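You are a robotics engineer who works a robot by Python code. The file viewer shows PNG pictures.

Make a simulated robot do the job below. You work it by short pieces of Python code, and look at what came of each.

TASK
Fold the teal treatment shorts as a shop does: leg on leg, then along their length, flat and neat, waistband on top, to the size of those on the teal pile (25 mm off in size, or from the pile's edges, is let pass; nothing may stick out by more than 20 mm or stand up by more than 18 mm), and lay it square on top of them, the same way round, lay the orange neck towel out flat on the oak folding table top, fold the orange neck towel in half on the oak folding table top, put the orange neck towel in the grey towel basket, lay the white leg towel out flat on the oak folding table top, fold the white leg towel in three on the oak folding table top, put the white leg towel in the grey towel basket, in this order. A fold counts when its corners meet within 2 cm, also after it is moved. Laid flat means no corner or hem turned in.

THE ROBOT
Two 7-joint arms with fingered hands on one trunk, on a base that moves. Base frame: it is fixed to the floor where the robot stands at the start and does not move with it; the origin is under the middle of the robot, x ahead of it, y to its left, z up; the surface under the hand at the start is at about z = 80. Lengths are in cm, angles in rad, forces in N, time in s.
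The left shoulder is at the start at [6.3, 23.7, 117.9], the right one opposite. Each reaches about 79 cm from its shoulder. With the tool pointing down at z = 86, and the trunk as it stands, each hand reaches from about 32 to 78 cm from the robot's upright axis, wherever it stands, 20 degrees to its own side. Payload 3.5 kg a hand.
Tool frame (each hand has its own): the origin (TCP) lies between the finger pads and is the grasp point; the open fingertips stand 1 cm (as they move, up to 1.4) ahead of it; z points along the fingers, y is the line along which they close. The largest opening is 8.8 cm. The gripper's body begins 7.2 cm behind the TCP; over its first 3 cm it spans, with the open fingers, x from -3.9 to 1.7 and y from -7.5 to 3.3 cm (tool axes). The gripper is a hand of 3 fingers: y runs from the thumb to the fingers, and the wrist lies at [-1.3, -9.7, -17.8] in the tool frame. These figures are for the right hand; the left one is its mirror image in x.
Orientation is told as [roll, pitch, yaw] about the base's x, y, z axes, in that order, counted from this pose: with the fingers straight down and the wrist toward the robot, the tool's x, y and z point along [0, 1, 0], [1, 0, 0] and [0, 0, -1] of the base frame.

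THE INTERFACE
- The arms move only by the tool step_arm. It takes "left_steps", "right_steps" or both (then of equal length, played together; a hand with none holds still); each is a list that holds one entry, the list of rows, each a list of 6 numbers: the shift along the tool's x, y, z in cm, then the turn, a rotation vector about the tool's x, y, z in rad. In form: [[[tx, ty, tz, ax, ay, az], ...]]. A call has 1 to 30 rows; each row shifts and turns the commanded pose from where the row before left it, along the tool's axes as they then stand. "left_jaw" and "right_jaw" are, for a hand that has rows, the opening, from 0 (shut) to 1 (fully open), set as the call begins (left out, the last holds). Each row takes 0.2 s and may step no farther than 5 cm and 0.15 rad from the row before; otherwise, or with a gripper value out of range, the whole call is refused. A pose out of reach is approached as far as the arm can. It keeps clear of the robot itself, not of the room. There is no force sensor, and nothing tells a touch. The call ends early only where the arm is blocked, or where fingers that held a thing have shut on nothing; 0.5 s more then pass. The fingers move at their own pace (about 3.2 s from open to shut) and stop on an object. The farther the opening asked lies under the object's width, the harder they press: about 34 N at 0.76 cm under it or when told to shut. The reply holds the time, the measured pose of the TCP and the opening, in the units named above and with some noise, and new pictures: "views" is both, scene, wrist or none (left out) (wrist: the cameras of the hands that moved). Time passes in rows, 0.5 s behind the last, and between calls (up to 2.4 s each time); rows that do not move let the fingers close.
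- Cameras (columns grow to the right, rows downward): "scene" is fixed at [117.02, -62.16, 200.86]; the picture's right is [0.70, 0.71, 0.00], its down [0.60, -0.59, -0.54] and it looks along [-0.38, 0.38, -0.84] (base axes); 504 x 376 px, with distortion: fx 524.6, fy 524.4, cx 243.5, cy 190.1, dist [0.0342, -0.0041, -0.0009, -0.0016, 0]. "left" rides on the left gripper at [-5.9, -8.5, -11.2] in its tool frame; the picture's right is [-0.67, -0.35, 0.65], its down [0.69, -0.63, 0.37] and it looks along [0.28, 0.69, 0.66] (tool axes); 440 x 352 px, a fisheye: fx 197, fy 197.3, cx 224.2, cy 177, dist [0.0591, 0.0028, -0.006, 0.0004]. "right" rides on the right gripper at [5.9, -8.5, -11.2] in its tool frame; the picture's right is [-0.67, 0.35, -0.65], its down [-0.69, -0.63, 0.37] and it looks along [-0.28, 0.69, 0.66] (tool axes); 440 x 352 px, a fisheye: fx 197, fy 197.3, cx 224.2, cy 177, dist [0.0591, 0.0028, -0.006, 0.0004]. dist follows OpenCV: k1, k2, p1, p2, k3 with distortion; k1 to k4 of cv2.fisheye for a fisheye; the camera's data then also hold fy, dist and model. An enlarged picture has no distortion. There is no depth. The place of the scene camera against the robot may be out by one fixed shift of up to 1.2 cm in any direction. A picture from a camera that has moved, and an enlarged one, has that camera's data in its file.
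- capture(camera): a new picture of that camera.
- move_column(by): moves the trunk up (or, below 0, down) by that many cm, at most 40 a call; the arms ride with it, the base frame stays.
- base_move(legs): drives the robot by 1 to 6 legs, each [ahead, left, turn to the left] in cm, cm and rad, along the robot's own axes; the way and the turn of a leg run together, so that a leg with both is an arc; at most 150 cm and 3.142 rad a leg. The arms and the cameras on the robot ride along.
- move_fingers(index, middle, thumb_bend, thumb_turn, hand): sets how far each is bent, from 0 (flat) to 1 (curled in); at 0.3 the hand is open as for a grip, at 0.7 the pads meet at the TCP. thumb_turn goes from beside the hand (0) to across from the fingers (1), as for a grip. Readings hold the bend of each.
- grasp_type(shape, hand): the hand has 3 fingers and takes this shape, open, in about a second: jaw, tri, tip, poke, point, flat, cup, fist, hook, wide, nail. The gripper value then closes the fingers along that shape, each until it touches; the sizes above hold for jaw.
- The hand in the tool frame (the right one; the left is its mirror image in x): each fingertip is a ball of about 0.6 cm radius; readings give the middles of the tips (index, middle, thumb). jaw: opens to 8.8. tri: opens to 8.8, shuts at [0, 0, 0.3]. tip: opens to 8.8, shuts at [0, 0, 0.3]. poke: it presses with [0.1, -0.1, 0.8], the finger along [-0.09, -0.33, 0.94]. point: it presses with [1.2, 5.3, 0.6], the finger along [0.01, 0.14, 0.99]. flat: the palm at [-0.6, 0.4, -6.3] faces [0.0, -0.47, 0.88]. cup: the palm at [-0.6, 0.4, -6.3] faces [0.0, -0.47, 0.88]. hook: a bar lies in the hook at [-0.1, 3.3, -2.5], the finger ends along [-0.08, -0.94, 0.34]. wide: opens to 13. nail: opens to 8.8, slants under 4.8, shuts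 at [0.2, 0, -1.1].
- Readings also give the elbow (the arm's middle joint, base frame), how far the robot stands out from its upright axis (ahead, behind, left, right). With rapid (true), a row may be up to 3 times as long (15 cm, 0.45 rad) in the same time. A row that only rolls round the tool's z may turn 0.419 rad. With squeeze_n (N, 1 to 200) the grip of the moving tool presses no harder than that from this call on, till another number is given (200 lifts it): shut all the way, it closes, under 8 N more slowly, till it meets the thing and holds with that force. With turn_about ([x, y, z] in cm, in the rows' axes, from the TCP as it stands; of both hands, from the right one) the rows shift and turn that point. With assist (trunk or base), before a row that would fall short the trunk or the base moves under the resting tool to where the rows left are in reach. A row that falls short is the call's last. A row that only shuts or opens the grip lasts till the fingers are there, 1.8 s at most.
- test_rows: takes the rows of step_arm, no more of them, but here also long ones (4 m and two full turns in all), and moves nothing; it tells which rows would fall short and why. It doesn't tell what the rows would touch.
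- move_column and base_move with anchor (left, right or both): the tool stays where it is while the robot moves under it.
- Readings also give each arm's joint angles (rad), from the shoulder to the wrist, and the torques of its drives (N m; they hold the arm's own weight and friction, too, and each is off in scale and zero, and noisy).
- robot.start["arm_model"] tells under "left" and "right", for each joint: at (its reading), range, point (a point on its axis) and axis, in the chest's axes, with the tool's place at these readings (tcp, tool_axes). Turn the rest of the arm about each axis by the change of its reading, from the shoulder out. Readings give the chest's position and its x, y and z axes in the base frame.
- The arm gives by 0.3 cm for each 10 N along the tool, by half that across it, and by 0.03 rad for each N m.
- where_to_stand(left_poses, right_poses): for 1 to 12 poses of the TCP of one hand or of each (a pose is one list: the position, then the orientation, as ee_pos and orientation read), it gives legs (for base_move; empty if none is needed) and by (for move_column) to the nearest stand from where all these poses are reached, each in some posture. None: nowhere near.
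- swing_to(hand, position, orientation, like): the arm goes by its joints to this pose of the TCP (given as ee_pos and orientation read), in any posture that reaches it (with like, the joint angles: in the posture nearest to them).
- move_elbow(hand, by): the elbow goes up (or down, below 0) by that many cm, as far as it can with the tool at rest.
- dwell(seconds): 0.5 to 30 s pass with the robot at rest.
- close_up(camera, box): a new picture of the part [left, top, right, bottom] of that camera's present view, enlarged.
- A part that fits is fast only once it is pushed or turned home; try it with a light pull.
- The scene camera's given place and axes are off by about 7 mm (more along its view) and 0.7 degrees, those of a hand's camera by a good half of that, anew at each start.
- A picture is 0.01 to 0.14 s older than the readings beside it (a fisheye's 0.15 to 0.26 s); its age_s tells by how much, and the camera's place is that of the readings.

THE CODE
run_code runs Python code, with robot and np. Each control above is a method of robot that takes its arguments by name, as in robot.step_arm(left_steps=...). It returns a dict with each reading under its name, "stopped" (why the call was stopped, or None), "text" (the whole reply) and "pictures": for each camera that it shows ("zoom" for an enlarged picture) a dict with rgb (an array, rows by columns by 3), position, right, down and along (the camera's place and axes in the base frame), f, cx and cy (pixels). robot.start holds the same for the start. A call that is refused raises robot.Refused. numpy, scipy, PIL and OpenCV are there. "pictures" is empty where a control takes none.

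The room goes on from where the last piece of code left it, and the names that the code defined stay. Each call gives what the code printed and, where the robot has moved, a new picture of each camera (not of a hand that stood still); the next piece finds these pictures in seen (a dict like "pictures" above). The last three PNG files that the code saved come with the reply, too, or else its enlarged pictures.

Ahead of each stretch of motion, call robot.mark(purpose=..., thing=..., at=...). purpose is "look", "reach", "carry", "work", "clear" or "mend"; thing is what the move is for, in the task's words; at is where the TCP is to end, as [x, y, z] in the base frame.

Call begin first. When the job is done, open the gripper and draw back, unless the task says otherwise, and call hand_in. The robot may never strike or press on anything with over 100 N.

Request:
begin()

```text
The code runs in /workdir/runs/start0.
t: 0.0
left_ee_pos: [55.01, 10.82, 107.08]
left_orientation: [0.002, 0.002, 0.002]
left_grip_width: 8.78
left_shape: jaw
left_bend: [0.3, 0.3, 0.3, 0.97]
left_fingertips: [[-0.49, 4.86, 0.13], [0.9, 4.99, 0.33], [-0.02, -4.98, 0.14]]
left_joint angles: [1.176, 0.552, -0.485, 1.803, 1.555, -2.426, 1.794]
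left_joint torques: [13.29, 3.12, 4.79, 2.22, -0.33, -0.22, 0.1]
left_elbow: [33.6, 32.3, 108.0]
right_ee_pos: [41.97, -28.94, 103.95]
right_orientation: [0.0, 0.0, -0.002]
right_grip_width: 8.78
right_shape: jaw
right_bend: [0.3, 0.3, 0.3, 0.97]
right_fingertips: [[0.5, 4.92, 0.14], [-0.92, 5.03, 0.27], [0.02, -4.98, 0.1]]
right_joint angles: [0.543, 1.134, -0.031, 2.363, 1.761, -2.15, 1.599]
right_joint torques: [7.85, 8.87, 4.95, 0.34, -0.18, 0.05, 0.04]
right_elbow: [17.4, -49.9, 107.1]
trunk travel left (down, up): [-24.9, 20.5]
robot x, y, heading: [-0.41, 0.14, -0.004]
stands out: [61.0, 23.0, 39.0, 58.0]
chest position: [0.74, -0.1, 117.29]
chest axes: [[0.9933, 0.0001, -0.1155], [0.0, 1.0, 0.0008], [0.1155, -0.0008, 0.9933]]
at 0 s; pictures: scene, right, left
```

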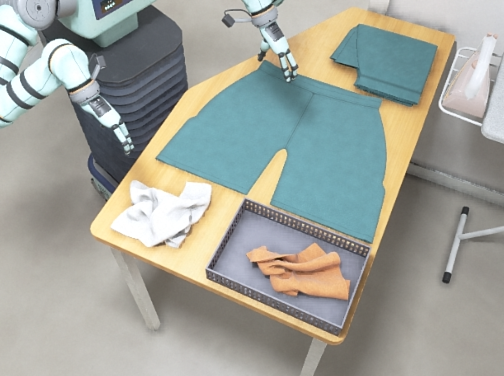

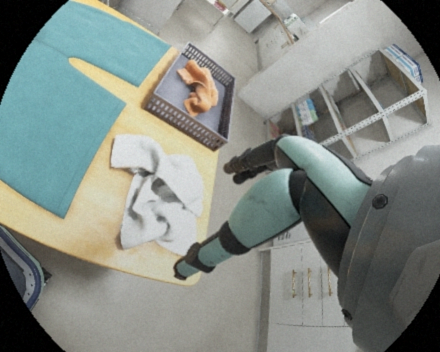

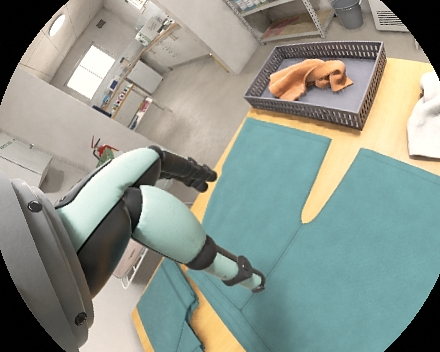

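```python
import numpy as np, cv2, json
from PIL import Image
print(robot.start.keys())
for k,v in robot.start['pictures'].items():
    print(k,{a:b for a,b in v.items() if a!='rgb'})
print(robot.start['arm_model'])
r=robot.close_up(camera='scene',box=[80,0,480,360])
z=r['pictures']['zoom']
print({a:b for a,b in z.items() if a!='rgb'}, z['rgb'].shape)
```

```text
dict_keys(['stopped', 'text', 't', 'left_ee_pos', 'left_orientation', 'left_grip_width', 'left_shape', 'left_bend', 'left_fingertips', 'left_joint angles', 'left_joint torques', 'left_elbow', 'right_ee_pos', 'right_orientation', 'right_grip_width', 'right_shape', 'right_bend', 'right_fingertips', 'right_joint angles', 'right_joint torques', 'right_elbow', 'trunk travel left (down, up)', 'robot x, y, heading', 'stands out', 'chest position', 'chest axes', 'pictures', 'arm_model'])
scene {'position': array([117.02, -62.16, 200.86]), 'right': array([0.7039, 0.7103, 0.    ]), 'down': array([ 0.5973, -0.5919, -0.5412]), 'along': array([-0.3844,  0.3809, -0.8409]), 'f': 524.6, 'cx': 243.5, 'cy': 190.1, 'fy': 524.4, 'dist': array([ 0.0342, -0.0041, -0.0009, -0.0016,  0.    ]), 'model': 'radial', 'age_s': 0.017}
right {'position': array([ 33.42, -23.07, 115.09]), 'right': array([ 0.3482, -0.6717,  0.6538]), 'down': array([-0.6304, -0.684 , -0.3671]), 'along': array([ 0.6939, -0.2843, -0.6617]), 'f': 197.0, 'cx': 224.2, 'cy': 177.0, 'fy': 197.3, 'dist': array([ 0.0591,  0.0028, -0.006 ,  0.0004]), 'model': 'fisheye', 'age_s': 0.207}
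left {'position': array([ 46.56,   4.99, 118.4 ]), 'right': array([-0.3489, -0.6687, -0.6565]), 'down': array([-0.6316,  0.6854, -0.3625]), 'along': array([ 0.6925,  0.2881, -0.6615]), 'f': 197.0, 'cx': 224.2, 'cy': 177.0, 'fy': 197.3, 'dist': array([ 0.0591,  0.0028, -0.006 ,  0.0004]), 'model': 'fisheye', 'age_s': 0.245}
{'left': {'at': [1.17635, 0.55187, -0.48538, 1.80223, 1.55544, -2.42548, 1.79367], 'range': [[-1.15192, 2.96706], [-0.40143, 2.56563], [-2.56563, 2.56563], [0.03491, 2.51327], [-2.86234, 2.86234], [-2.86234, 2.86234], [-3.00197, 3.00197]], 'point': [[3.65, 17.4, 0.08], [5.48, 23.78, 1.25], [13.57, 26.92, -1.28], [33.72, 32.35, -5.42], [38.62, 26.29, 0.17], [43.06, 12.26, 12.88], [46.85, 12.27, 8.9]], 'axis': [[0.0008, -0.9556, -0.2947], [0.3817, -0.2721, 0.8833], [-0.8949, -0.3478, 0.2796], [0.0264, -0.6666, -0.7449], [-0.2283, 0.7215, -0.6537], [-0.9565, 0.1898, -0.2215], [-0.6905, -0.0005, 0.7233]], 'slides': [False, False, False, False, False, False, False], 'tcp': [54.75, 11.0, -3.65], 'tool_axes': [[-0.0014, 1.0, -0.0007], [0.9932, 0.0015, 0.1162], [0.1162, -0.0006, -0.9932]]}, 'right': {'at': [0.5435, 1.13359, -0.03159, 2.36352, 1.76051, -2.1499, 1.59802], 'range': [[-1.15192, 2.96706], [-0.40143, 2.56563], [-2.56563, 2.56563], [0.03491, 2.51327], [-2.86234, 2.86234], [-2.86234, 2.86234], [-3.00197, 3.00197]], 'point': [[3.64, -17.2, 0.11], [4.67, -23.86, 0.39], [7.82, -31.79, -2.59], [17.67, -49.8, -8.16], [23.45, -44.44, -2.7], [30.44, -30.01, 8.29], [34.25, -30.02, 4.31]], 'axis': [[-0.001, -0.9551, 0.2963], [-0.8545, -0.1531, -0.4964], [0.3485, -0.8776, -0.3291], [-0.3581, -0.4492, 0.8186], [0.3598, 0.7426, 0.5649], [0.9711, 0.0223, 0.2375], [0.6917, -0.0015, -0.7222]], 'slides': [False, False, False, False, False, False, False], 'tcp': [42.16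, -28.77, -8.23], 'tool_axes': [[0.0015, 1.0, -0.0006], [0.993, -0.0014, 0.1178], [0.1178, -0.0008, -0.993]]}}
{'position': array([117.02, -62.16, 200.86]), 'right': array([0.7039, 0.7103, 0.    ]), 'down': array([ 0.5973, -0.5919, -0.5412]), 'along': array([-0.3844,  0.3809, -0.8409]), 'f': 550.4, 'cx': 231.0, 'cy': 198.4, 'age_s': 0.017} (376, 504, 3)
at 0 s; pictures: 002_zoom.png
```

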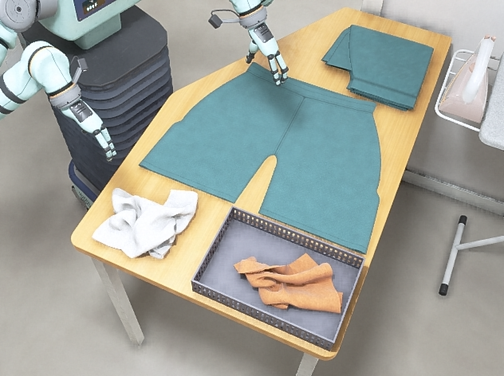

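```python
def proj(cam,P):
    P=np.asarray(P,float); sh=P.shape[:-1]; P=P.reshape(-1,3)-cam['position']
    x=P@cam['right']; y=P@cam['down']; z=P@cam['along']
    f=cam['f']; fy=cam.get('fy',f); d=cam.get('dist'); m=cam.get('model')
    if m=='fisheye':
        r=np.hypot(x,y); th=np.arctan2(r,z); t=th*(1+d[0]*th**2+d[1]*th**4+d[2]*th**6+d[3]*th**8)
        u=cam['cx']+f*t*x/np.maximum(r,1e-9); v=cam['cy']+fy*t*y/np.maximum(r,1e-9)
        bad=th>1.45
    else:
        a=x/z;b=y/z
        if d is not None:
            r2=a*a+b*b; k=1+d[0]*r2+d[1]*r2**2+d[4]*r2**3
            a,b=a*k+2*d[2]*a*b+d[3]*(r2+2*a*a), b*k+d[2]*(r2+2*b*b)+2*d[3]*a*b
        u=cam['cx']+f*a; v=cam['cy']+fy*b; bad=z<=0
    u[bad]=-1e4; v[bad]=-1e4
    return np.stack([u,v],-1).reshape(sh+(2,))
def ray(cam,uv):
    u,v=uv; f=cam['f']; fy=cam.get('fy',f); d=cam.get('dist'); m=cam.get('model')
    a=(u-cam['cx'])/f; b=(v-cam['cy'])/fy
    if m=='fisheye':
        t=np.hypot(a,b); th=t
        for i in range(30): th=t/(1+d[0]*th**2+d[1]*th**4+d[2]*th**6+d[3]*th**8)
        dirn=np.array([np.sin(th)*a/max(t,1e-9),np.sin(th)*b/max(t,1e-9),np.cos(th)])
    else:
        if d is not None:
            p=cv2.undistortPoints(np.array([[[a,b]]],float),np.eye(3),np.array(d,float))[0,0]; a,b=p
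        dirn=np.array([a,b,1.])
    D=dirn[0]*cam['right']+dirn[1]*cam['down']+dirn[2]*cam['along']
    return D/np.linalg.norm(D)
def bp(cam,uv,z=80):
    D=ray(cam,uv); p=cam['position']; return p+D*(z-p[2])/D[2]
def tri(obs):
    A=np.zeros((3,3));b=np.zeros(3)
    for cam,uv in obs:
        D=ray(cam,uv); M=np.eye(3)-np.outer(D,D); A+=M; b+=M@cam['position']
    X=np.linalg.solve(A,b)
    res=[np.linalg.norm(np.cross(ray(c,uv),X-c['position'])) for c,uv in obs]
    return X,np.round(res,2)
# top view: image up = +x, image left = +y
def ortho(cams,xr=(20,110),yr=(-60,70),z=80,s=8,grid=True,name=None,step=10):
    if isinstance(cams,dict): cams=[cams]
    H=int((xr[1]-xr[0])*s); W=int((yr[1]-yr[0])*s)
    X=xr[1]-(np.arange(H)+.5)/s; Y=yr[1]-(np.arange(W)+.5)/s
    P=np.stack([np.repeat(X[:,None],W,1),np.repeat(Y[None],H,0),np.full((H,W),float(z))],-1)
    acc=np.zeros((H,W,3));wt=np.zeros((H,W))
    for c in cams:
        uv=proj(c,P).astype(np.float32); h,w=c['rgb'].shape[:2]
        im=cv2.remap(np.ascontiguousarray(c['rgb']),uv[...,0],uv[...,1],cv2.INTER_CUBIC)
        m=np.clip(np.minimum(np.minimum(uv[...,0],w-1-uv[...,0]),np.minimum(uv[...,1],h-1-uv[...,1])),0,30)
        acc+=im*m[...,None]; wt+=m
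    out=(acc/np.maximum(wt,1e-6)[...,None]).astype(np.uint8)
    raw=out.copy()
    if grid: out=drawgrid(out,xr,yr,s,step)
    if name: Image.fromarray(out).save(name)
    return raw
def drawgrid(out,xr,yr,s,step=10):
    out=out.copy();H,W=out.shape[:2]
    xs=np.arange(np.ceil(xr[0]/step)*step,xr[1]+.01,step); ys=np.arange(np.ceil(yr[0]/step)*step,yr[1]+.01,step)
    for x in xs:
        r=int((xr[1]-x)*s); cv2.putText(out,'%g'%x,(2,r+4),0,.45,(255,0,0),1)
        for y in ys:
            c=int((yr[1]-y)*s); cv2.drawMarker(out,(c,r),(255,0,0),cv2.MARKER_CROSS,7,1)
    for y in ys:
        c=int((yr[1]-y)*s); cv2.putText(out,'%g'%y,(c-10,12),0,.45,(255,0,0),1)
    return out
def zoom(box,cam='scene'):
    return robot.close_up(camera=cam,box=[int(b) for b in box])['pictures']['zoom']
SC=robot.start['pictures']['scene']
def zooms(xr,yr,z=80,size=130):
    P=np.array([[x,y,z] for x in np.linspace(*xr,12) for y in np.linspace(*yr,12)]); uv=proj(SC,P)
    l,t=np.maximum(uv.min(0)-3,0); r,b=np.minimum(uv.max(0)+3,[504,376]); w=size;h=size*376/504
    nx=max(1,int(np.ceil((r-l-w)/(w*.88)))+1); ny=max(1,int(np.ceil((b-t-h)/(h*.88)))+1)
    out=[]
    for u in (np.linspace(l,r-w,nx) if nx>1 else [(l+r-w)/2]):
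        for v in (np.linspace(t,b-h,ny) if ny>1 else [(t+b-h)/2]):
            u=min(max(u,0),504-w); v=min(max(v,0),376-h)
            if ((uv[:,0]>u-8)&(uv[:,0]<u+w+8)&(uv[:,1]>v-8)&(uv[:,1]<v+h+8)).any():
                out.append(zoom([u,v,u+w,v+h]))
    return out
Z0=zooms((25,110),(-55,70))
print(len(Z0))
O0=ortho(Z0,(20,115),(-60,80),80,8,name='o.png')
```

```text
24
at 0 s; pictures: o.png
```

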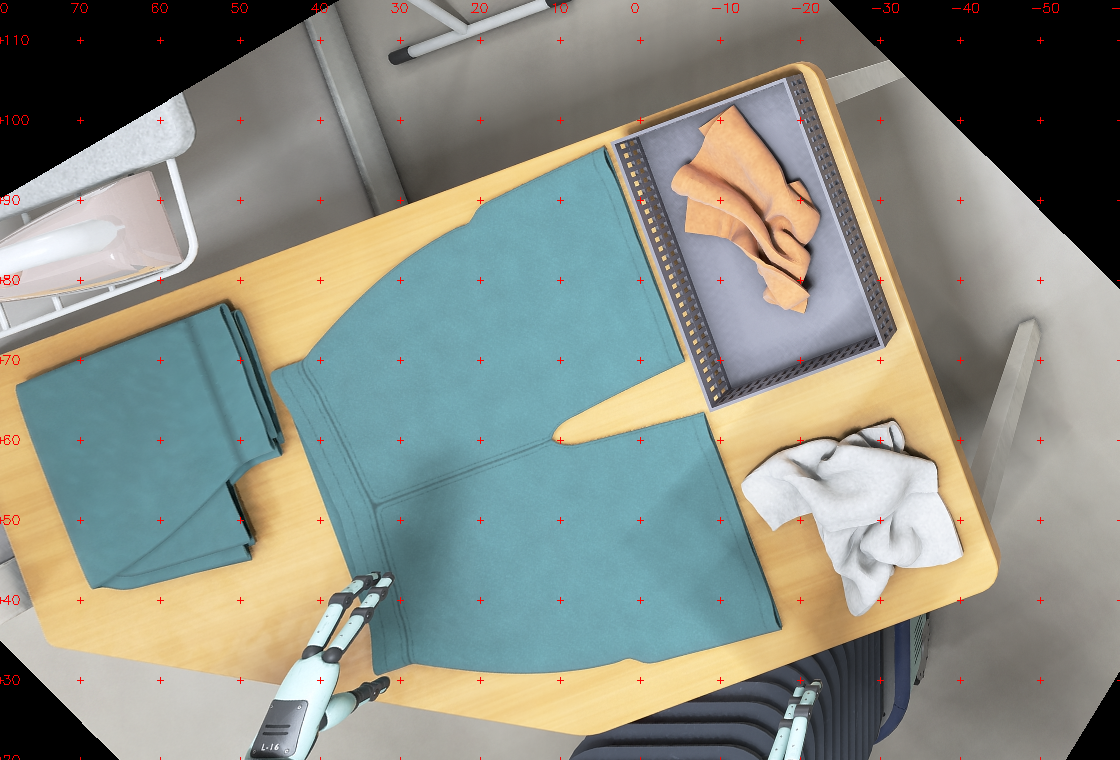

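```python
LC=robot.start['pictures']['left']; RC=robot.start['pictures']['right']
z=zoom([320,15,450,112]); Image.fromarray(z['rgb']).resize((1008,752),Image.LANCZOS).save('a.png')
def wz(cam,size=150):
    out=[]
    for u in np.linspace(0,440-size,4):
        for v in np.linspace(0,352-size*.8,4):
            try: out.append(zoom([u,v,u+size,v+size*.8],cam))
            except Exception as e: print(e)
    return out
ZL=wz('left'); ZR=wz('right')
OL=ortho(ZL,(20,115),(-60,80),80,8,name='b.png')
OR=ortho(ZR,(20,115),(-60,80),80,8,name='c.png')
```

```text
at 0 s; pictures: a.png, b.png, c.png
```

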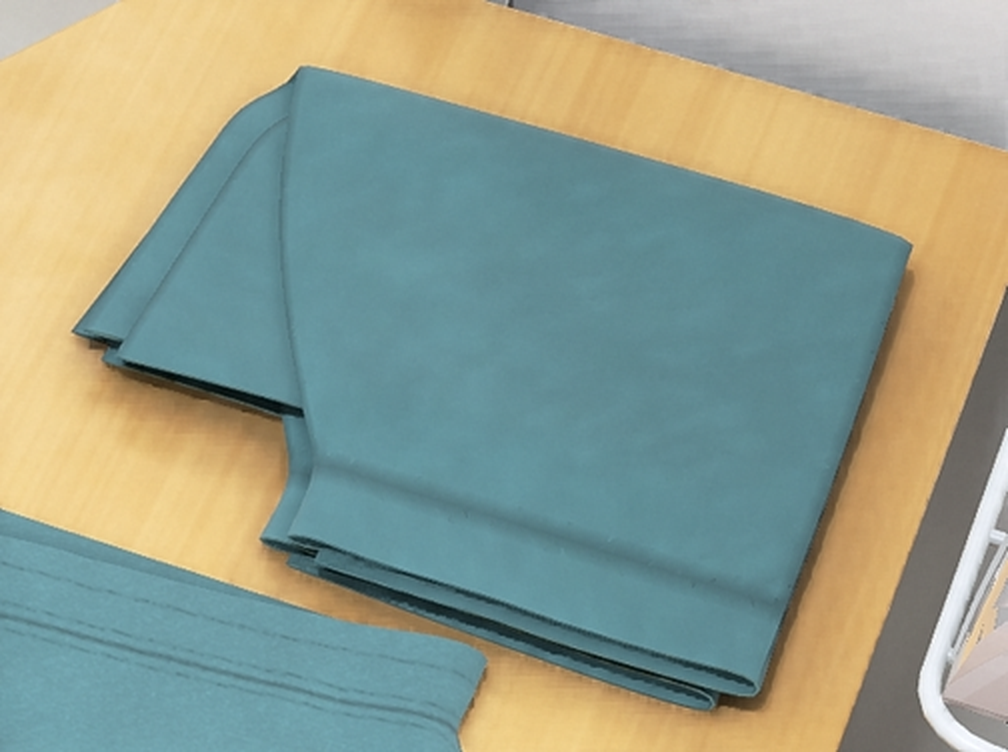

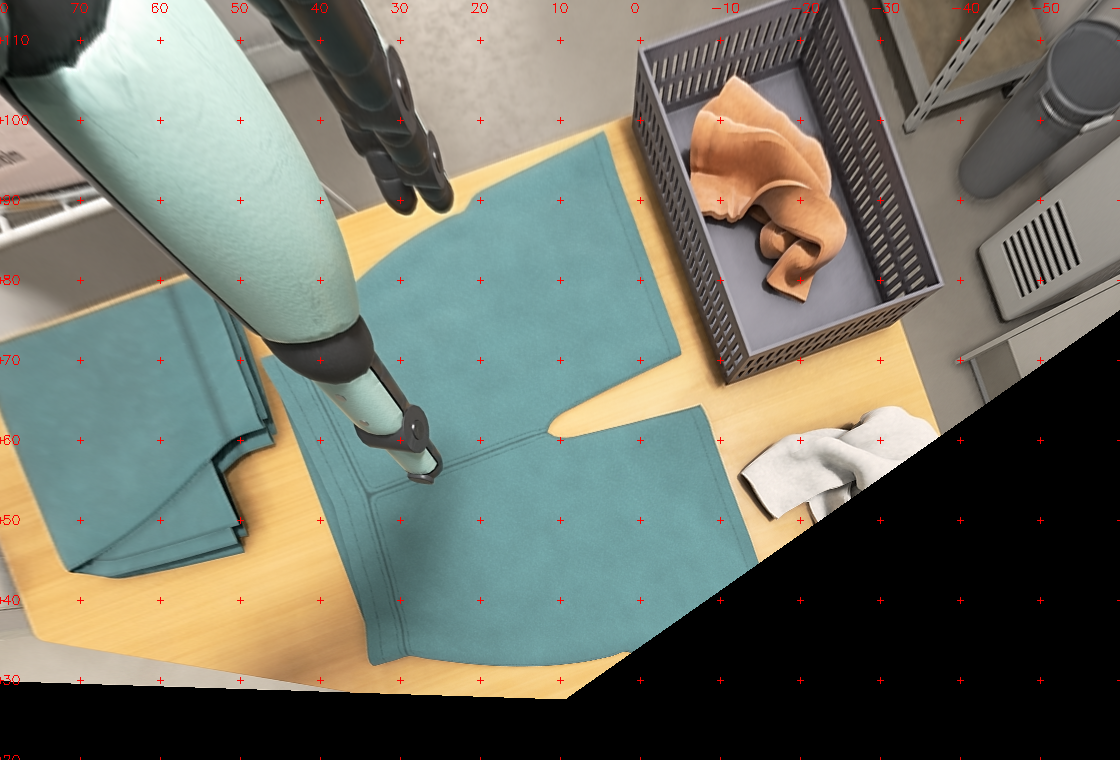

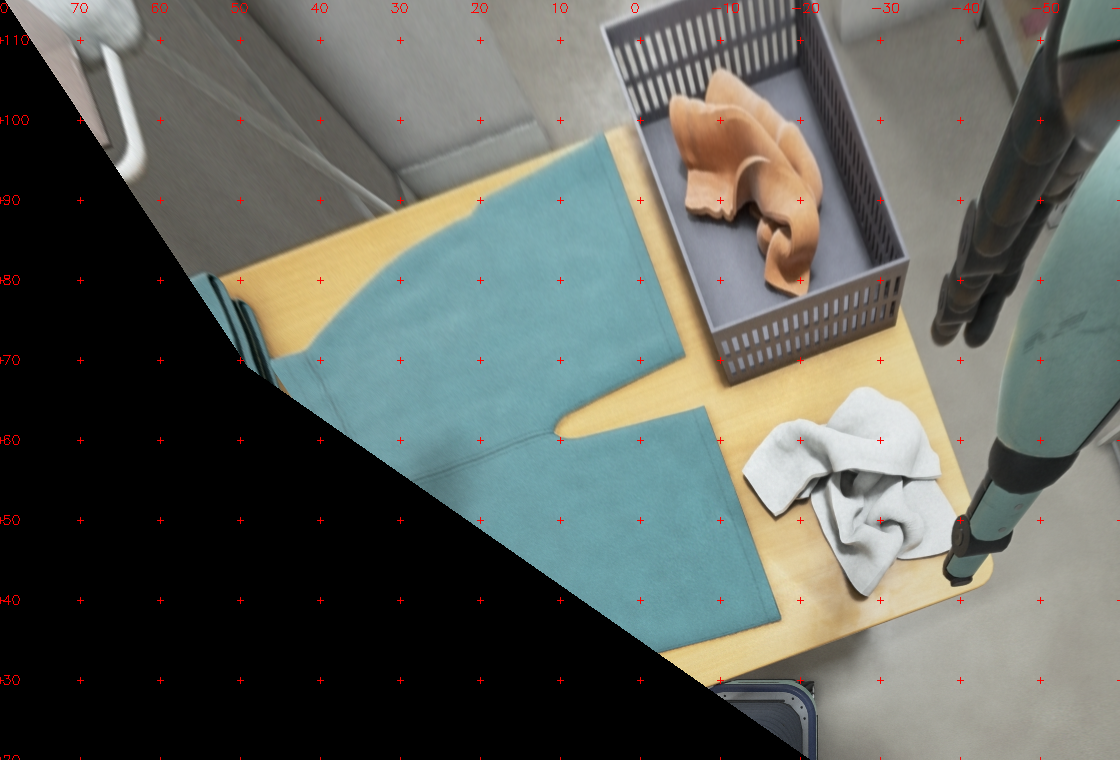

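```python
z=zoom([0,0,300,224]); Image.fromarray(z['rgb']).resize((1008,752),Image.LANCZOS).save('a.png')
z=zoom([50,130,350,376]); Image.fromarray(z['rgb']).resize((1008,752),Image.LANCZOS).save('b.png')
y=0.35
for rp in ([96,6,80.5,0,0,y],[96,6,80.5,0,-0.3,y],[96,6,80.5,0,-0.6,y],[90,6,80.5,0,0,y],[85,6,80.5,0,0,y],[80,6,80.5,0,0,y]):
    r=robot.where_to_stand(left_poses=[[68,44,80.5,0,0,y]],right_poses=[rp])
    print(rp,r['text'])
```

```text
[96, 6, 80.5, 0, 0, 0.35] legs: [[15.0, 22.5, 0.0], [0.0, 0.0, 0.524]]
by: -10.0
[96, 6, 80.5, 0, -0.3, 0.35] legs: [[15.0, 7.5, 0.0], [0.0, 0.0, 0.524]]
by: -10.0
[96, 6, 80.5, 0, -0.6, 0.35] legs: [[15.0, 7.5, 0.0], [0.0, 0.0, 0.524]]
by: -10.0
[90, 6, 80.5, 0, 0, 0.35] legs: [[15.0, 22.5, 0.0], [0.0, 0.0, 0.524]]
by: -10.0
[85, 6, 80.5, 0, 0, 0.35] legs: [[15.0, 15.0, 0.0], [0.0, 0.0, 0.262]]
by: -10.0
[80, 6, 80.5, 0, 0, 0.35] legs: [[15.0, 7.5, 0.0], [0.0, 0.0, 0.262]]
by: -10.0
at 0 s; pictures: scene, a.png, b.png
```

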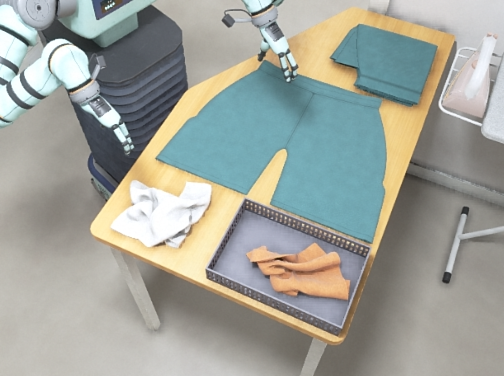

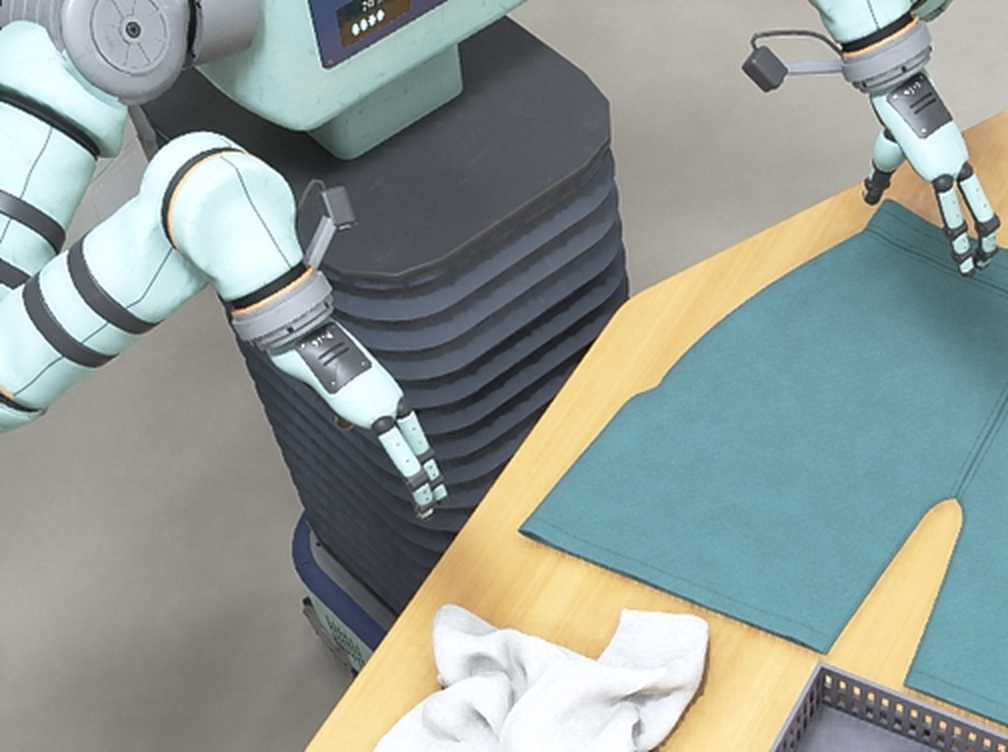

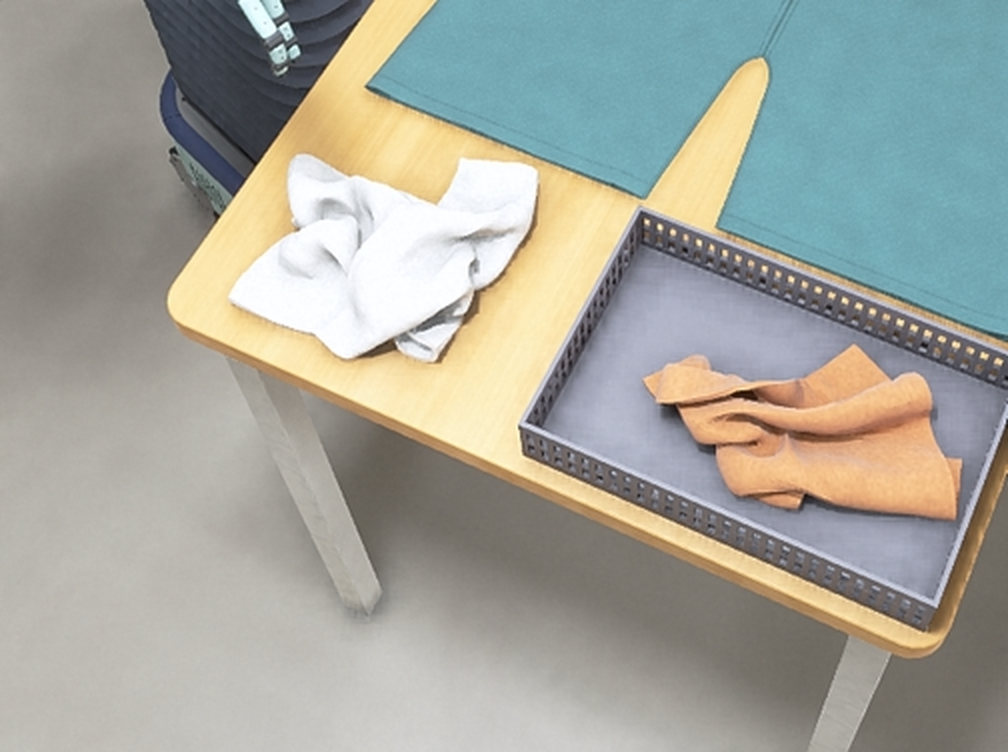

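```python
z=zoom([0,0,300,224])
for zz in (70,75,80,85,90,95,100):
    print(zz,[np.round(bp(z,np.array(p)/2,zz)[:2],1).tolist() for p in [(405,273),(608,143),(335,272),(610,100),(585,70),(505,18)]])
z2=zoom([50,130,350,376])
print(bp(z2,(365/2,612/2),0), bp(z2,(165/2,110/2),20),bp(z2,(165/2,110/2),25), bp(z2,(210/2,210/2),5))
for k,p in dict(a=(235,355),b=(300,385),c=(365,612)).items(): print(k,bp(z2,np.array(p)/2,76))
z=zoom([130,30,230,180]); Image.fromarray(z['rgb']).resize((1008,752),Image.LANCZOS).save('a.png')
Image.fromarray(RC['rgb']).resize((1100,880),Image.LANCZOS).save('b.png')
Image.fromarray(LC['rgb']).resize((1100,880),Image.LANCZOS).save('c.png')
```

```text
70 [[-3.4, -1.4], [-3.3, 25.8], [-8.5, -6.4], [-8.3, 30.4], [-14.0, 31.7], [-27.1, 31.0]]
75 [[1.2, -3.8], [1.3, 22.4], [-3.7, -8.5], [-3.5, 26.9], [-9.0, 28.1], [-21.6, 27.5]]
80 [[5.8, -6.1], [5.9, 19.0], [1.1, -10.7], [1.3, 23.3], [-3.9, 24.5], [-16.1, 23.9]]
85 [[10.4, -8.4], [10.5, 15.7], [5.9, -12.8], [6.1, 19.8], [1.1, 20.9], [-10.6, 20.3]]
90 [[15.0, -10.7], [15.1, 12.3], [10.7, -14.9], [10.9, 16.3], [6.1, 17.3], [-5.1, 16.8]]
95 [[19.6, -13.0], [19.7, 9.0], [15.5, -17.1], [15.6, 12.7], [11.1, 13.8], [0.5, 13.2]]
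100 [[24.2, -15.4], [24.3, 5.6], [20.3, -19.2], [20.4, 9.2], [16.1, 10.2], [6.0, 9.7]]
[ 46.89856858 -40.92509861   0.        ] [-19.87087496 -17.72485514  20.        ] [-16.08643188 -18.9532955   25.        ] [-12.26226939 -19.84452694   5.        ]
a [ 48.07642427 -42.52701235  76.        ]
b [ 54.28010418 -40.31845047  76.        ]
c [ 73.43062468 -48.95981187  76.        ]
at 0 s; pictures: a.png, b.png, c.png
```

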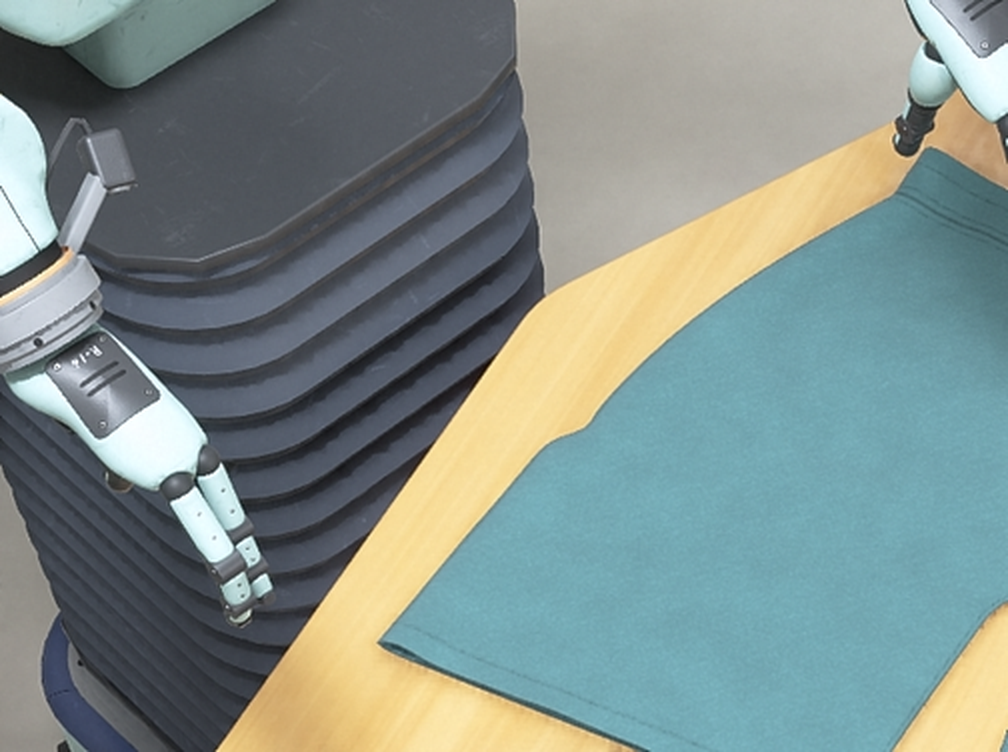

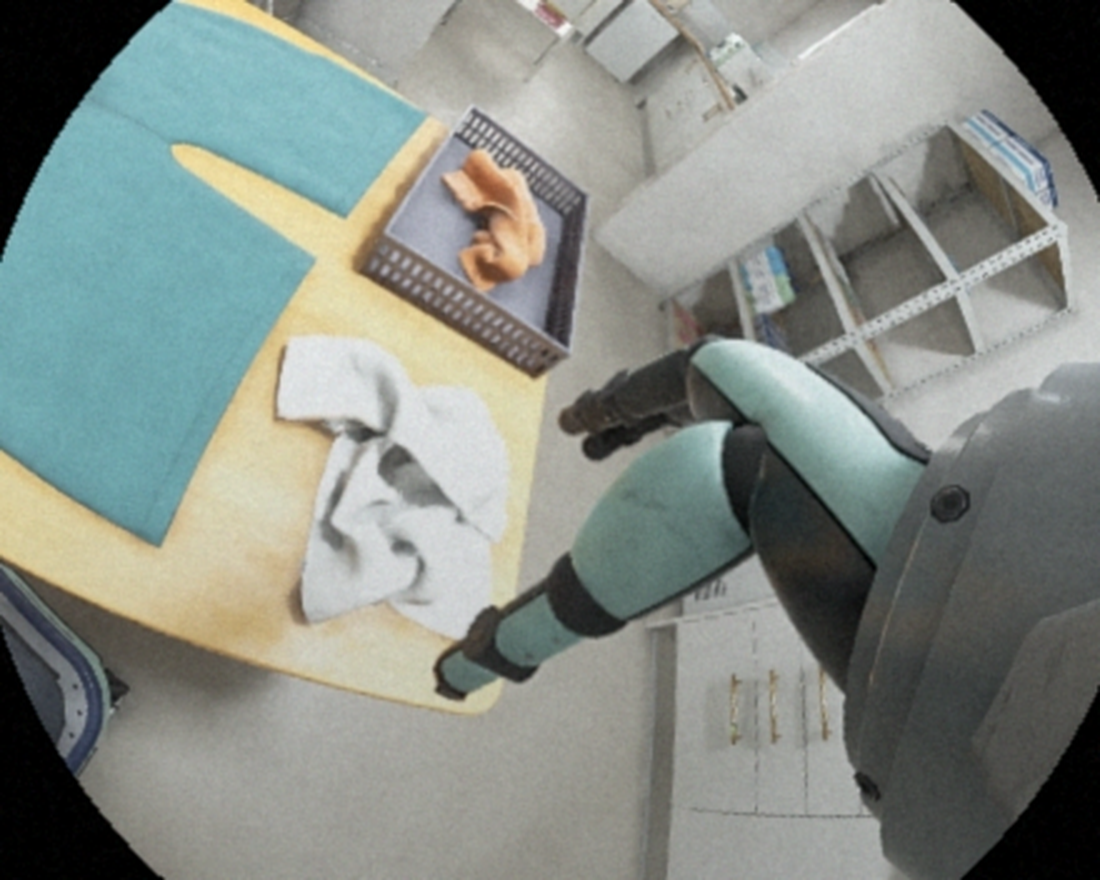

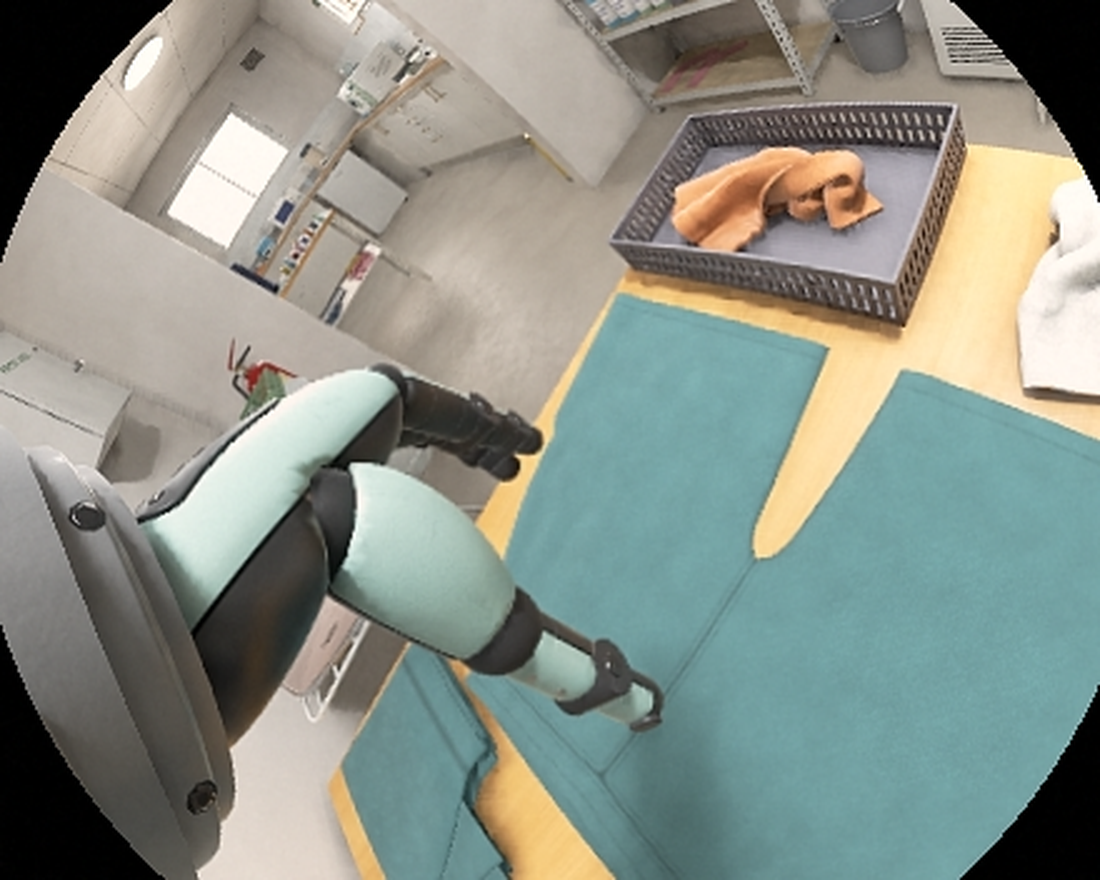

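```python
from scipy.spatial.transform import Rotation as Rot
R0=np.array([[0,1,0],[1,0,0],[0,0,-1.]]).T
def o2R(o): return Rot.from_euler('xyz',o).as_matrix()@R0
def R2o(R): return Rot.from_matrix(R@R0.T).as_euler('xyz')
S=dict(robot.start)
def pose(h,s=None):
    s=s or S; return np.array(s[h+'_ee_pos'],float),o2R(s[h+'_orientation'])
def row(p0,R0_,p1,R1):
    return list(R0_.T@(np.array(p1)-p0))+list(Rot.from_matrix(R0_.T@R1).as_rotvec())
p,R=pose('right')
for tgt in ([70,-5,80.5],[75,-5,80.5],[80,-5,80.5],[85,-5,80.5],[90,-5,80.5],[85,6,80.5],[90,6,80.5],[94,6,80.5]):
    r=robot.test_rows(right_steps=[[row(p,R,tgt,o2R([0,0,.35]))]])
    print(tgt,r['text'])
```

```text
[70, -5, 80.5] right hand would fall short: row 1 (row 1: the arm is stretched; short by 1.0 cm and 0.0 rad; the last pose is in reach with the trunk moved by -10.0 cm; with assist the robot looks for a place from which the rows are in reach)
right fingertips at the last pose, as now bent (base frame): [[74.3, -2.7, 80.5], [74.9, -4.0, 80.4], [65.2, -6.6, 80.6]]
[75, -5, 80.5] right hand would fall short: row 1 (row 1: the arm is stretched; short by 5.9 cm and 0.052 rad; the last pose is in reach with the trunk moved by -20.0 cm; with assist the robot looks for a place from which the rows are in reach)
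right fingertips at the last pose, as now bent (base frame): [[79.3, -2.7, 80.5], [79.9, -4.0, 80.4], [70.2, -6.6, 80.6]]
[80, -5, 80.5] right hand would fall short: row 1 (row 1: the arm is stretched; short by 10.8 cm and 0.087 rad; the last pose is in reach with the trunk moved by -20.0 cm; with assist the robot looks for a place from which the rows are in reach)
right fingertips at the last pose, as now bent (base frame): [[84.3, -2.7, 80.5], [84.9, -4.0, 80.4], [75.2, -6.6, 80.6]]
[85, -5, 80.5] right hand would fall short: row 1 (row 1: the arm is stretched; short by 15.7 cm and 0.105 rad; no clear posture reaches the last pose from here; it does with the base 20.0 cm ahead and 0.0 to the left and the trunk moved by -15.0; with assist the robot looks for a place from which the rows are in reach)
right fingertips at the last pose, as now bent (base frame): [[89.3, -2.7, 80.5], [89.9, -4.0, 80.4], [80.2, -6.6, 80.6]]
[90, -5, 80.5] right hand would fall short: row 1 (row 1: the arm is stretched; short by 20.5 cm and 0.122 rad; no clear posture reaches the last pose from here; it does with the base 20.0 cm ahead and 0.0 to the left and the trunk moved by -15.0; with assist the robot looks for a place from which the rows are in reach)
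right fingertips at the last pose, as now bent (base frame): [[94.3, -2.7, 80.5], [94.9, -4.0, 80.4], [85.2, -6.6, 80.6]]
[85, 6, 80.5] right hand would fall short: row 1 (row 1: the arm is stretched; short by 19.0 cm and 0.105 rad; no clear posture reaches the last pose from here; it does with the base 14.1 cm ahead and 14.1 to the left and the trunk moved by -15.0; with assist the robot looks for a place from which the rows are in reach)
right fingertips at the last pose, as now bent (base frame): [[89.3, 8.3, 80.5], [89.9, 7.0, 80.4], [80.2, 4.4, 80.6]]
[90, 6, 80.5] right hand would fall short: row 1 (row 1: the arm is stretched; short by 23.8 cm and 0.122 rad; no clear posture reaches the last pose from here; it does with the base 20.0 cm ahead and 0.0 to the left and the trunk moved by -15.0; with assist the robot looks for a place from which the rows are in reach)
right fingertips at the last pose, as now bent (base frame): [[94.3, 8.3, 80.5], [94.9, 7.0, 80.4], [85.2, 4.4, 80.6]]
[94, 6, 80.5] right hand would fall short: row 1 (row 1: the arm is stretched; short by 27.4 cm and 0.14 rad; no clear posture reaches the last pose from here; it does with the base 21.2 cm ahead and 21.2 to the left and the trunk moved by -15.0; with assist the robot looks for a place from which the rows are in reach)
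right fingertips at the last pose, as now bent (base frame): [[98.3, 8.3, 80.5], [98.9, 7.0, 80.4], [89.2, 4.4, 80.6]]
at 0 s; pictures: scene
```

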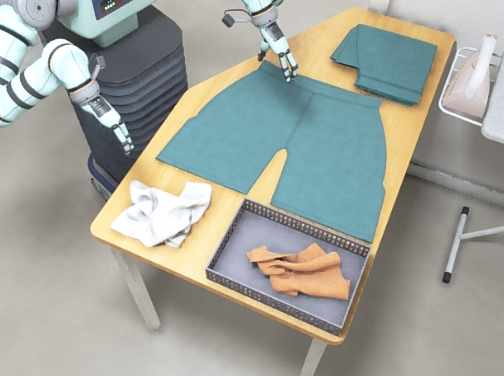

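```python
import re
def tst(h,tgt,Rt):
    p,R=pose(h)
    t=robot.test_rows(**{h+'_steps':[[row(p,R,tgt,Rt)]]})['text']
    if 'fall short' not in t: return 0.,t
    m=re.search(r'in reach with the trunk moved by (-?[\d.]+)',t)
    if m: return float(m.group(1)),t
    if 'no clear posture' in t: return None,t
    return 'other',t
for zt in (80.5,100,):
  out=[]
  for x in np.arange(66,92,1.):
    out.append((x,tst('right',[x,-22.4,zt],o2R([0,0,0]))[0]))
  print(zt,out)
```

```text
80.5 [(np.float64(66.0), 0.0), (np.float64(67.0), 0.0), (np.float64(68.0), 0.0), (np.float64(69.0), 0.0), (np.float64(70.0), 0.0), (np.float64(71.0), 0.0), (np.float64(72.0), 0.0), (np.float64(73.0), -10.0), (np.float64(74.0), -10.0), (np.float64(75.0), -15.0), (np.float64(76.0), -15.0), (np.float64(77.0), -15.0), (np.float64(78.0), -20.0), (np.float64(79.0), -20.0), (np.float64(80.0), -20.0), (np.float64(81.0), -15.0), (np.float64(82.0), -15.0), (np.float64(83.0), -20.0), (np.float64(84.0), -20.0), (np.float64(85.0), None), (np.float64(86.0), None), (np.float64(87.0), None), (np.float64(88.0), None), (np.float64(89.0), None), (np.float64(90.0), None), (np.float64(91.0), None)]
100 [(np.float64(66.0), 0.0), (np.float64(67.0), 0.0), (np.float64(68.0), 0.0), (np.float64(69.0), 0.0), (np.float64(70.0), 0.0), (np.float64(71.0), 0.0), (np.float64(72.0), 0.0), (np.float64(73.0), 0.0), (np.float64(74.0), 0.0), (np.float64(75.0), 0.0), (np.float64(76.0), -5.0), (np.float64(77.0), -5.0), (np.float64(78.0), -10.0), (np.float64(79.0), -15.0), (np.float64(80.0), -20.0), (np.float64(81.0), None), (np.float64(82.0), None), (np.float64(83.0), None), (np.float64(84.0), None), (np.float64(85.0), None), (np.float64(86.0), None), (np.float64(87.0), None), (np.float64(88.0), None), (np.float64(89.0), None), (np.float64(90.0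), None), (np.float64(91.0), None)]
at 0 s; pictures: scene
```

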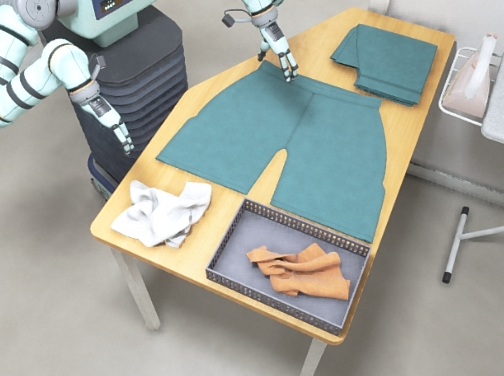

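```python
def tips(h,s=None):
    s=s or S; p,R=pose(h,s); return p+np.array(s[h+'_fingertips'])@R.T
ims=[]
for h in ('left','right'):
    T=tips(h); uv=proj(SC,T); c=uv.mean(0)
    z=zoom([c[0]-42,c[1]-38,c[0]+42,c[1]+25]); globals()['zt_'+h]=z
    im=cv2.resize(z['rgb'],None,fx=1,fy=1)
    for q in proj(z,T): cv2.circle(im,tuple(int(round(a)) for a in q),2,(255,0,0),-1)
    print(h,proj(z,T).round(1))
    ims.append(im)
Image.fromarray(cv2.resize(np.hstack(ims),None,fx=1.5,fy=1.5,interpolation=cv2.INTER_CUBIC)).save('a.png')
ims=[]
for h,C in (('left',LC),('right',RC)):
    T=tips(h); uv=proj(C,T); c=uv.mean(0)
    z=zoom([c[0]-90,c[1]-80,c[0]+90,c[1]+80],h); globals()['zw_'+h]=z
    im=z['rgb'].copy()
    for q in proj(z,T): cv2.circle(im,tuple(int(round(a)) for a in q),2,(255,0,0),-1)
    print(h,proj(z,T).round(1))
    ims.append(im)
Image.fromarray(cv2.resize(np.hstack(ims),None,fx=1.5,fy=1.5,interpolation=cv2.INTER_CUBIC)).save('b.png')
```

```text
left [[302.9 274.1]
 [327.8 261.7]
 [137.7 147. ]]
right [[318.5 266.9]
 [291.7 291.2]
 [154.4 131.7]]
left [[190.9 128.4]
 [173.  149.3]
 [292.2 351.1]]
right [[246.7 129.1]
 [265.9 150.3]
 [148.  353.4]]
at 0 s; pictures: a.png, b.png
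```

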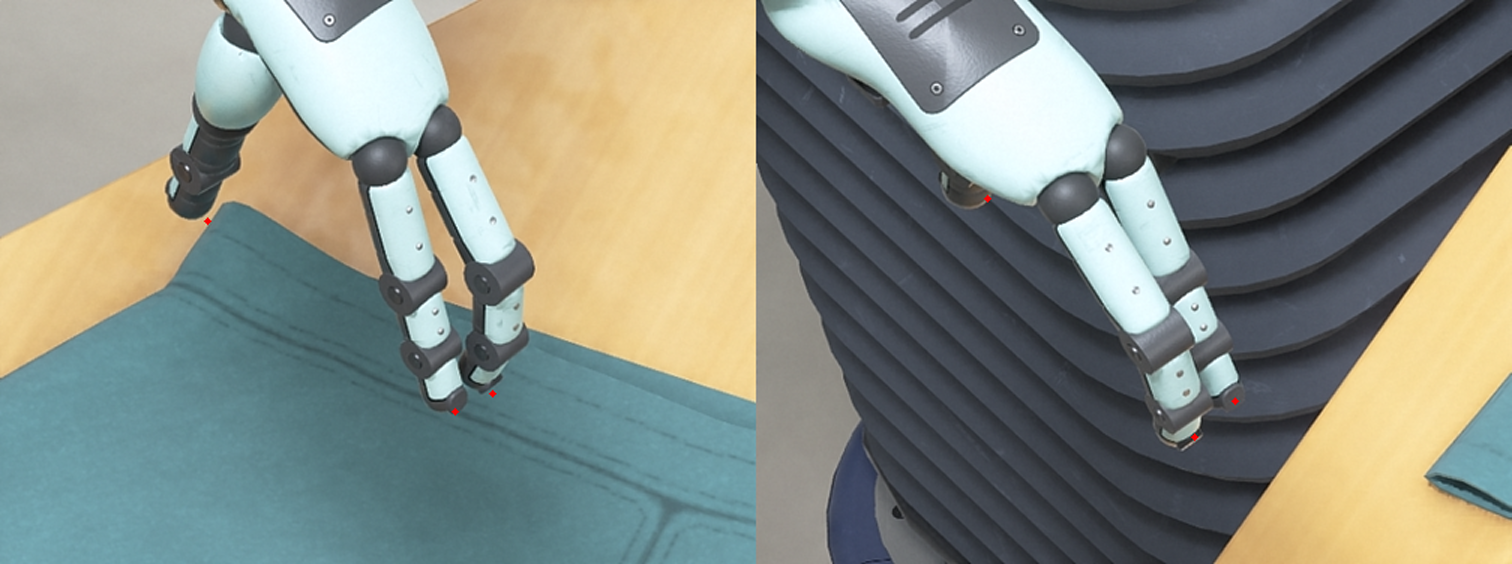

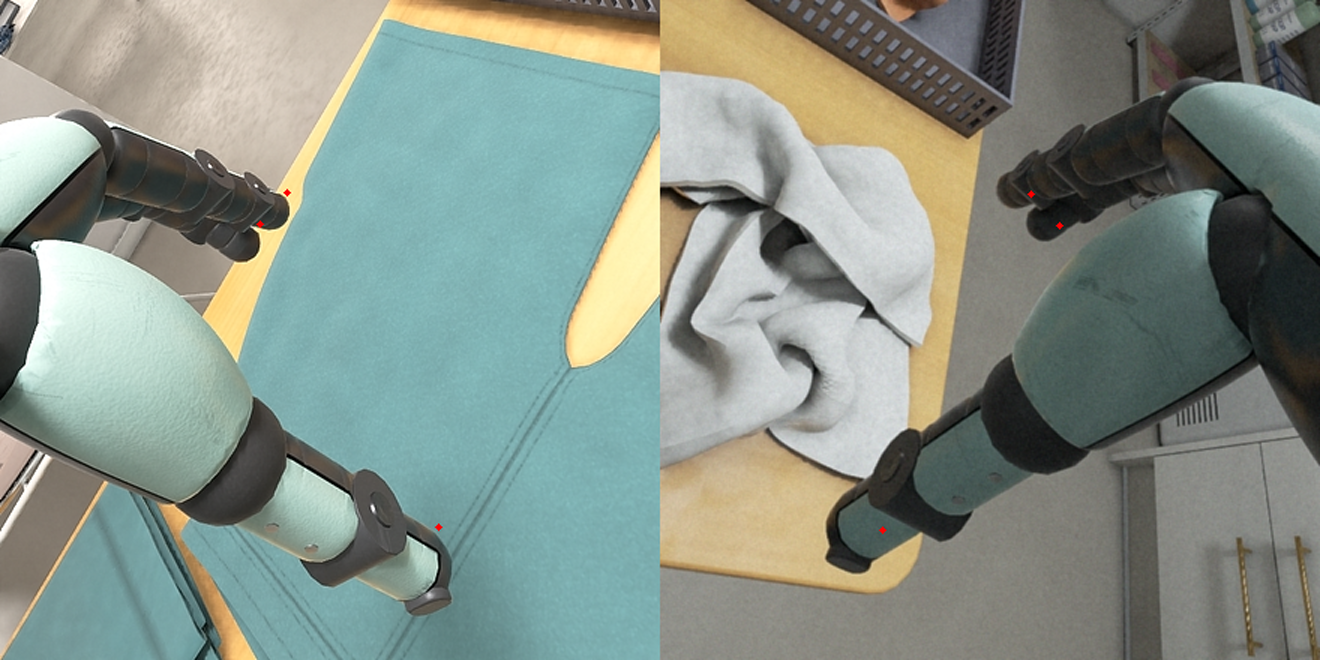

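```python
from scipy.optimize import least_squares
CORR={'scene':np.zeros(6),'left':np.zeros(6),'right':np.zeros(6)}
def fix(cam,name,c=None):
    c=CORR[name] if c is None else c
    M=np.stack([cam['right'],cam['down'],cam['along']],1)
    M2=M@Rot.from_rotvec(c[3:]).as_matrix()
    d=dict(cam); d['position']=cam['position']+M@c[:3]; d['right'],d['down'],d['along']=M2.T
    return d
def o2w(px,xr1=115,yr1=80,s=8,z=80): return np.array([xr1-px[1]/s,yr1-px[0]/s,z])
F={'scene':dict(fo=(606,147),fi=(684,361),ni=(705,412),no=(781,629),cr=(553,436),wf=(272,371),wn=(374,675),sm=(377,505)),
   'left':dict(fo=(603,132),fi=(681,353),ni=(700,405),cr=(548,431),wf=(262,356),wn=(372,665),sm=(370,495)),
   'right':dict(fo=(605,132),fi=(685,355),ni=(706,406),no=(781,619),cr=(554,432))}
C0={'scene':SC,'left':LC,'right':RC}
OBS=[(n,C0[n],k,proj(C0[n],o2w(p))) for n in F for k,p in F[n].items()]
TOBS=[('scene',zt_left,tips('left'),np.array([(447,397),(485,377),(190,202)])/1.5),
      ('scene',zt_right,tips('right'),np.array([(1226-756,392),(1180-756,428),(968-756,190)])/1.5),
      ('left',zw_left,tips('left'),np.array([(272,212),(242,244),(423,570)])/1.5),
      ('right',zw_right,tips('right'),np.array([(1015-660,188),(1045-660,223),(858-660,535)])/1.5)]
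keys=list(F['scene'])
def res(v):
    c={'scene':v[:6],'left':v[6:12],'right':v[12:18]}; zt=v[18]; P=dict(zip(keys,v[19:].reshape(-1,2)))
    r=[]
    for n,cam,k,uv in OBS:
        r+=list((proj(fix(cam,n,c[n]),[*P[k],zt+(0.3 if k in('wf','wn') else 0)])-uv)/(0.6 if n=='scene' else 0.6))
    for n,cam,T,uv in TOBS:
        r+=list(((proj(fix(cam,n,c[n]),T)-uv)/np.array([4,4,7])[:,None]).ravel())
    r+=list(v[:3]/[.8,.8,1.0])+list(v[3:6]/.009)+list(v[6:9]/.3)+list(v[9:12]/.005)+list(v[12:15]/.3)+list(v[15:18]/.005)+[(zt-80.4)/.6]
    return np.array(r)
v0=np.r_[np.zeros(18),80.3,np.array([o2w(F['scene'][k])[:2] for k in keys]).ravel()]
sol=least_squares(res,v0,x_scale=np.r_[np.tile([1,1,1,.01,.01,.01],3),np.ones(len(v0)-18)])
v=sol.x; print(v[:18].reshape(3,6).round(4),v[18],np.sqrt(np.mean(sol.fun**2)))
print(dict(zip(keys,v[19:].reshape(-1,2).round(1).tolist())))
cov=np.linalg.inv(sol.jac.T@sol.jac); print('sd z',np.sqrt(cov[18,18]))
CORR={'scene':v[:6],'left':v[6:12],'right':v[12:18]}
```

```text
[[-0.3883 -0.4443  0.1873 -0.006   0.0049  0.0021]
 [ 0.2871 -0.6065  0.0269 -0.0008  0.0096 -0.0019]
 [ 0.4253 -0.0162 -0.073  -0.0014 -0.0033  0.0009]] 80.45169222918236 0.6270376640402348
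{'fo': [97.3, 3.7], 'fi': [70.5, -5.9], 'ni': [64.2, -8.4], 'no': [37.6, -17.8], 'cr': [61.0, 10.5], 'wf': [69.8, 45.0], 'wn': [32.3, 32.1], 'sm': [53.1, 32.3]}
sd z 0.1820952571668068
at 0 s; pictures: none, as the robot has not moved
```

```python
TH=np.radians(19.4)
EA=np.array([np.cos(TH),np.sin(TH),0]); EB=np.array([-np.sin(TH),np.cos(TH),0]); EZ=np.array([0,0,1.])
def W(a,b,z=80.): return a*EA+b*EB+z*EZ
def T(p): p=np.asarray(p); return np.stack([p@EA,p@EB,p[...,2]],-1)
def tv(cams,ar=(20,100),br=(-65,60),z=80.3,s=8,name=None,step=10,grid=True):
    if isinstance(cams,dict): cams=[cams]
    cs=[]
    for c in cams:
        d=dict(c)
        for k in('position','right','down','along'): d[k]=T(c[k])
        cs.append(d)
    return ortho(cs,ar,br,z,s,grid,name,step)
def szooms(ar,br,z=80.5,size=130):
    P=np.array([W(a,b,z) for a in np.linspace(*ar,14) for b in np.linspace(*br,14)]); uv=proj(fix(SC,'scene'),P)
    l,t=np.maximum(uv.min(0)-3,0); r,b=np.minimum(uv.max(0)+3,[504,376]); w=size;h=size*376/504
    nx=max(1,int(np.ceil((r-l-w)/(w*.88)))+1); ny=max(1,int(np.ceil((b-t-h)/(h*.88)))+1)
    out=[]
    for u in (np.linspace(l,r-w,nx) if nx>1 else [(l+r-w)/2]):
        for v in (np.linspace(t,b-h,ny) if ny>1 else [(t+b-h)/2]):
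            u=min(max(u,0),504-w); v=min(max(v,0),376-h)
            if ((uv[:,0]>u-8)&(uv[:,0]<u+w+8)&(uv[:,1]>v-8)&(uv[:,1]<v+h+8)).any():
                out.append(fix(zoom([u,v,u+w,v+h]),'scene'))
    return out
Z0f=[fix(c,'scene') for c in Z0]; ZLf=[fix(c,'left') for c in ZL]; ZRf=[fix(c,'right') for c in ZR]
_=tv(Z0f,name='a.png',s=9)
A=tv(Z0f,(52,98),(15,60),83,14,grid=False); B=tv(ZLf,(52,98),(15,60),83,14,grid=False)
Image.fromarray(np.hstack([drawgrid(A,(52,98),(15,60),14,5),drawgrid(B,(52,98),(15,60),14,5)])).save('b.png')
for k,p in zip(keys,v[19:].reshape(-1,2)): print(k,T(np.r_[p,80]).round(1))
```

```text
fo [ 93.  -28.8  80. ]
fi [ 64.6 -29.   80. ]
ni [ 57.8 -29.2  80. ]
no [ 29.5 -29.3  80. ]
cr [ 61.1 -10.4  80. ]
wf [80.8 19.2 80. ]
wn [41.1 19.6 80. ]
sm [60.8 12.8 80. ]
at 0 s; pictures: a.png, b.png
```

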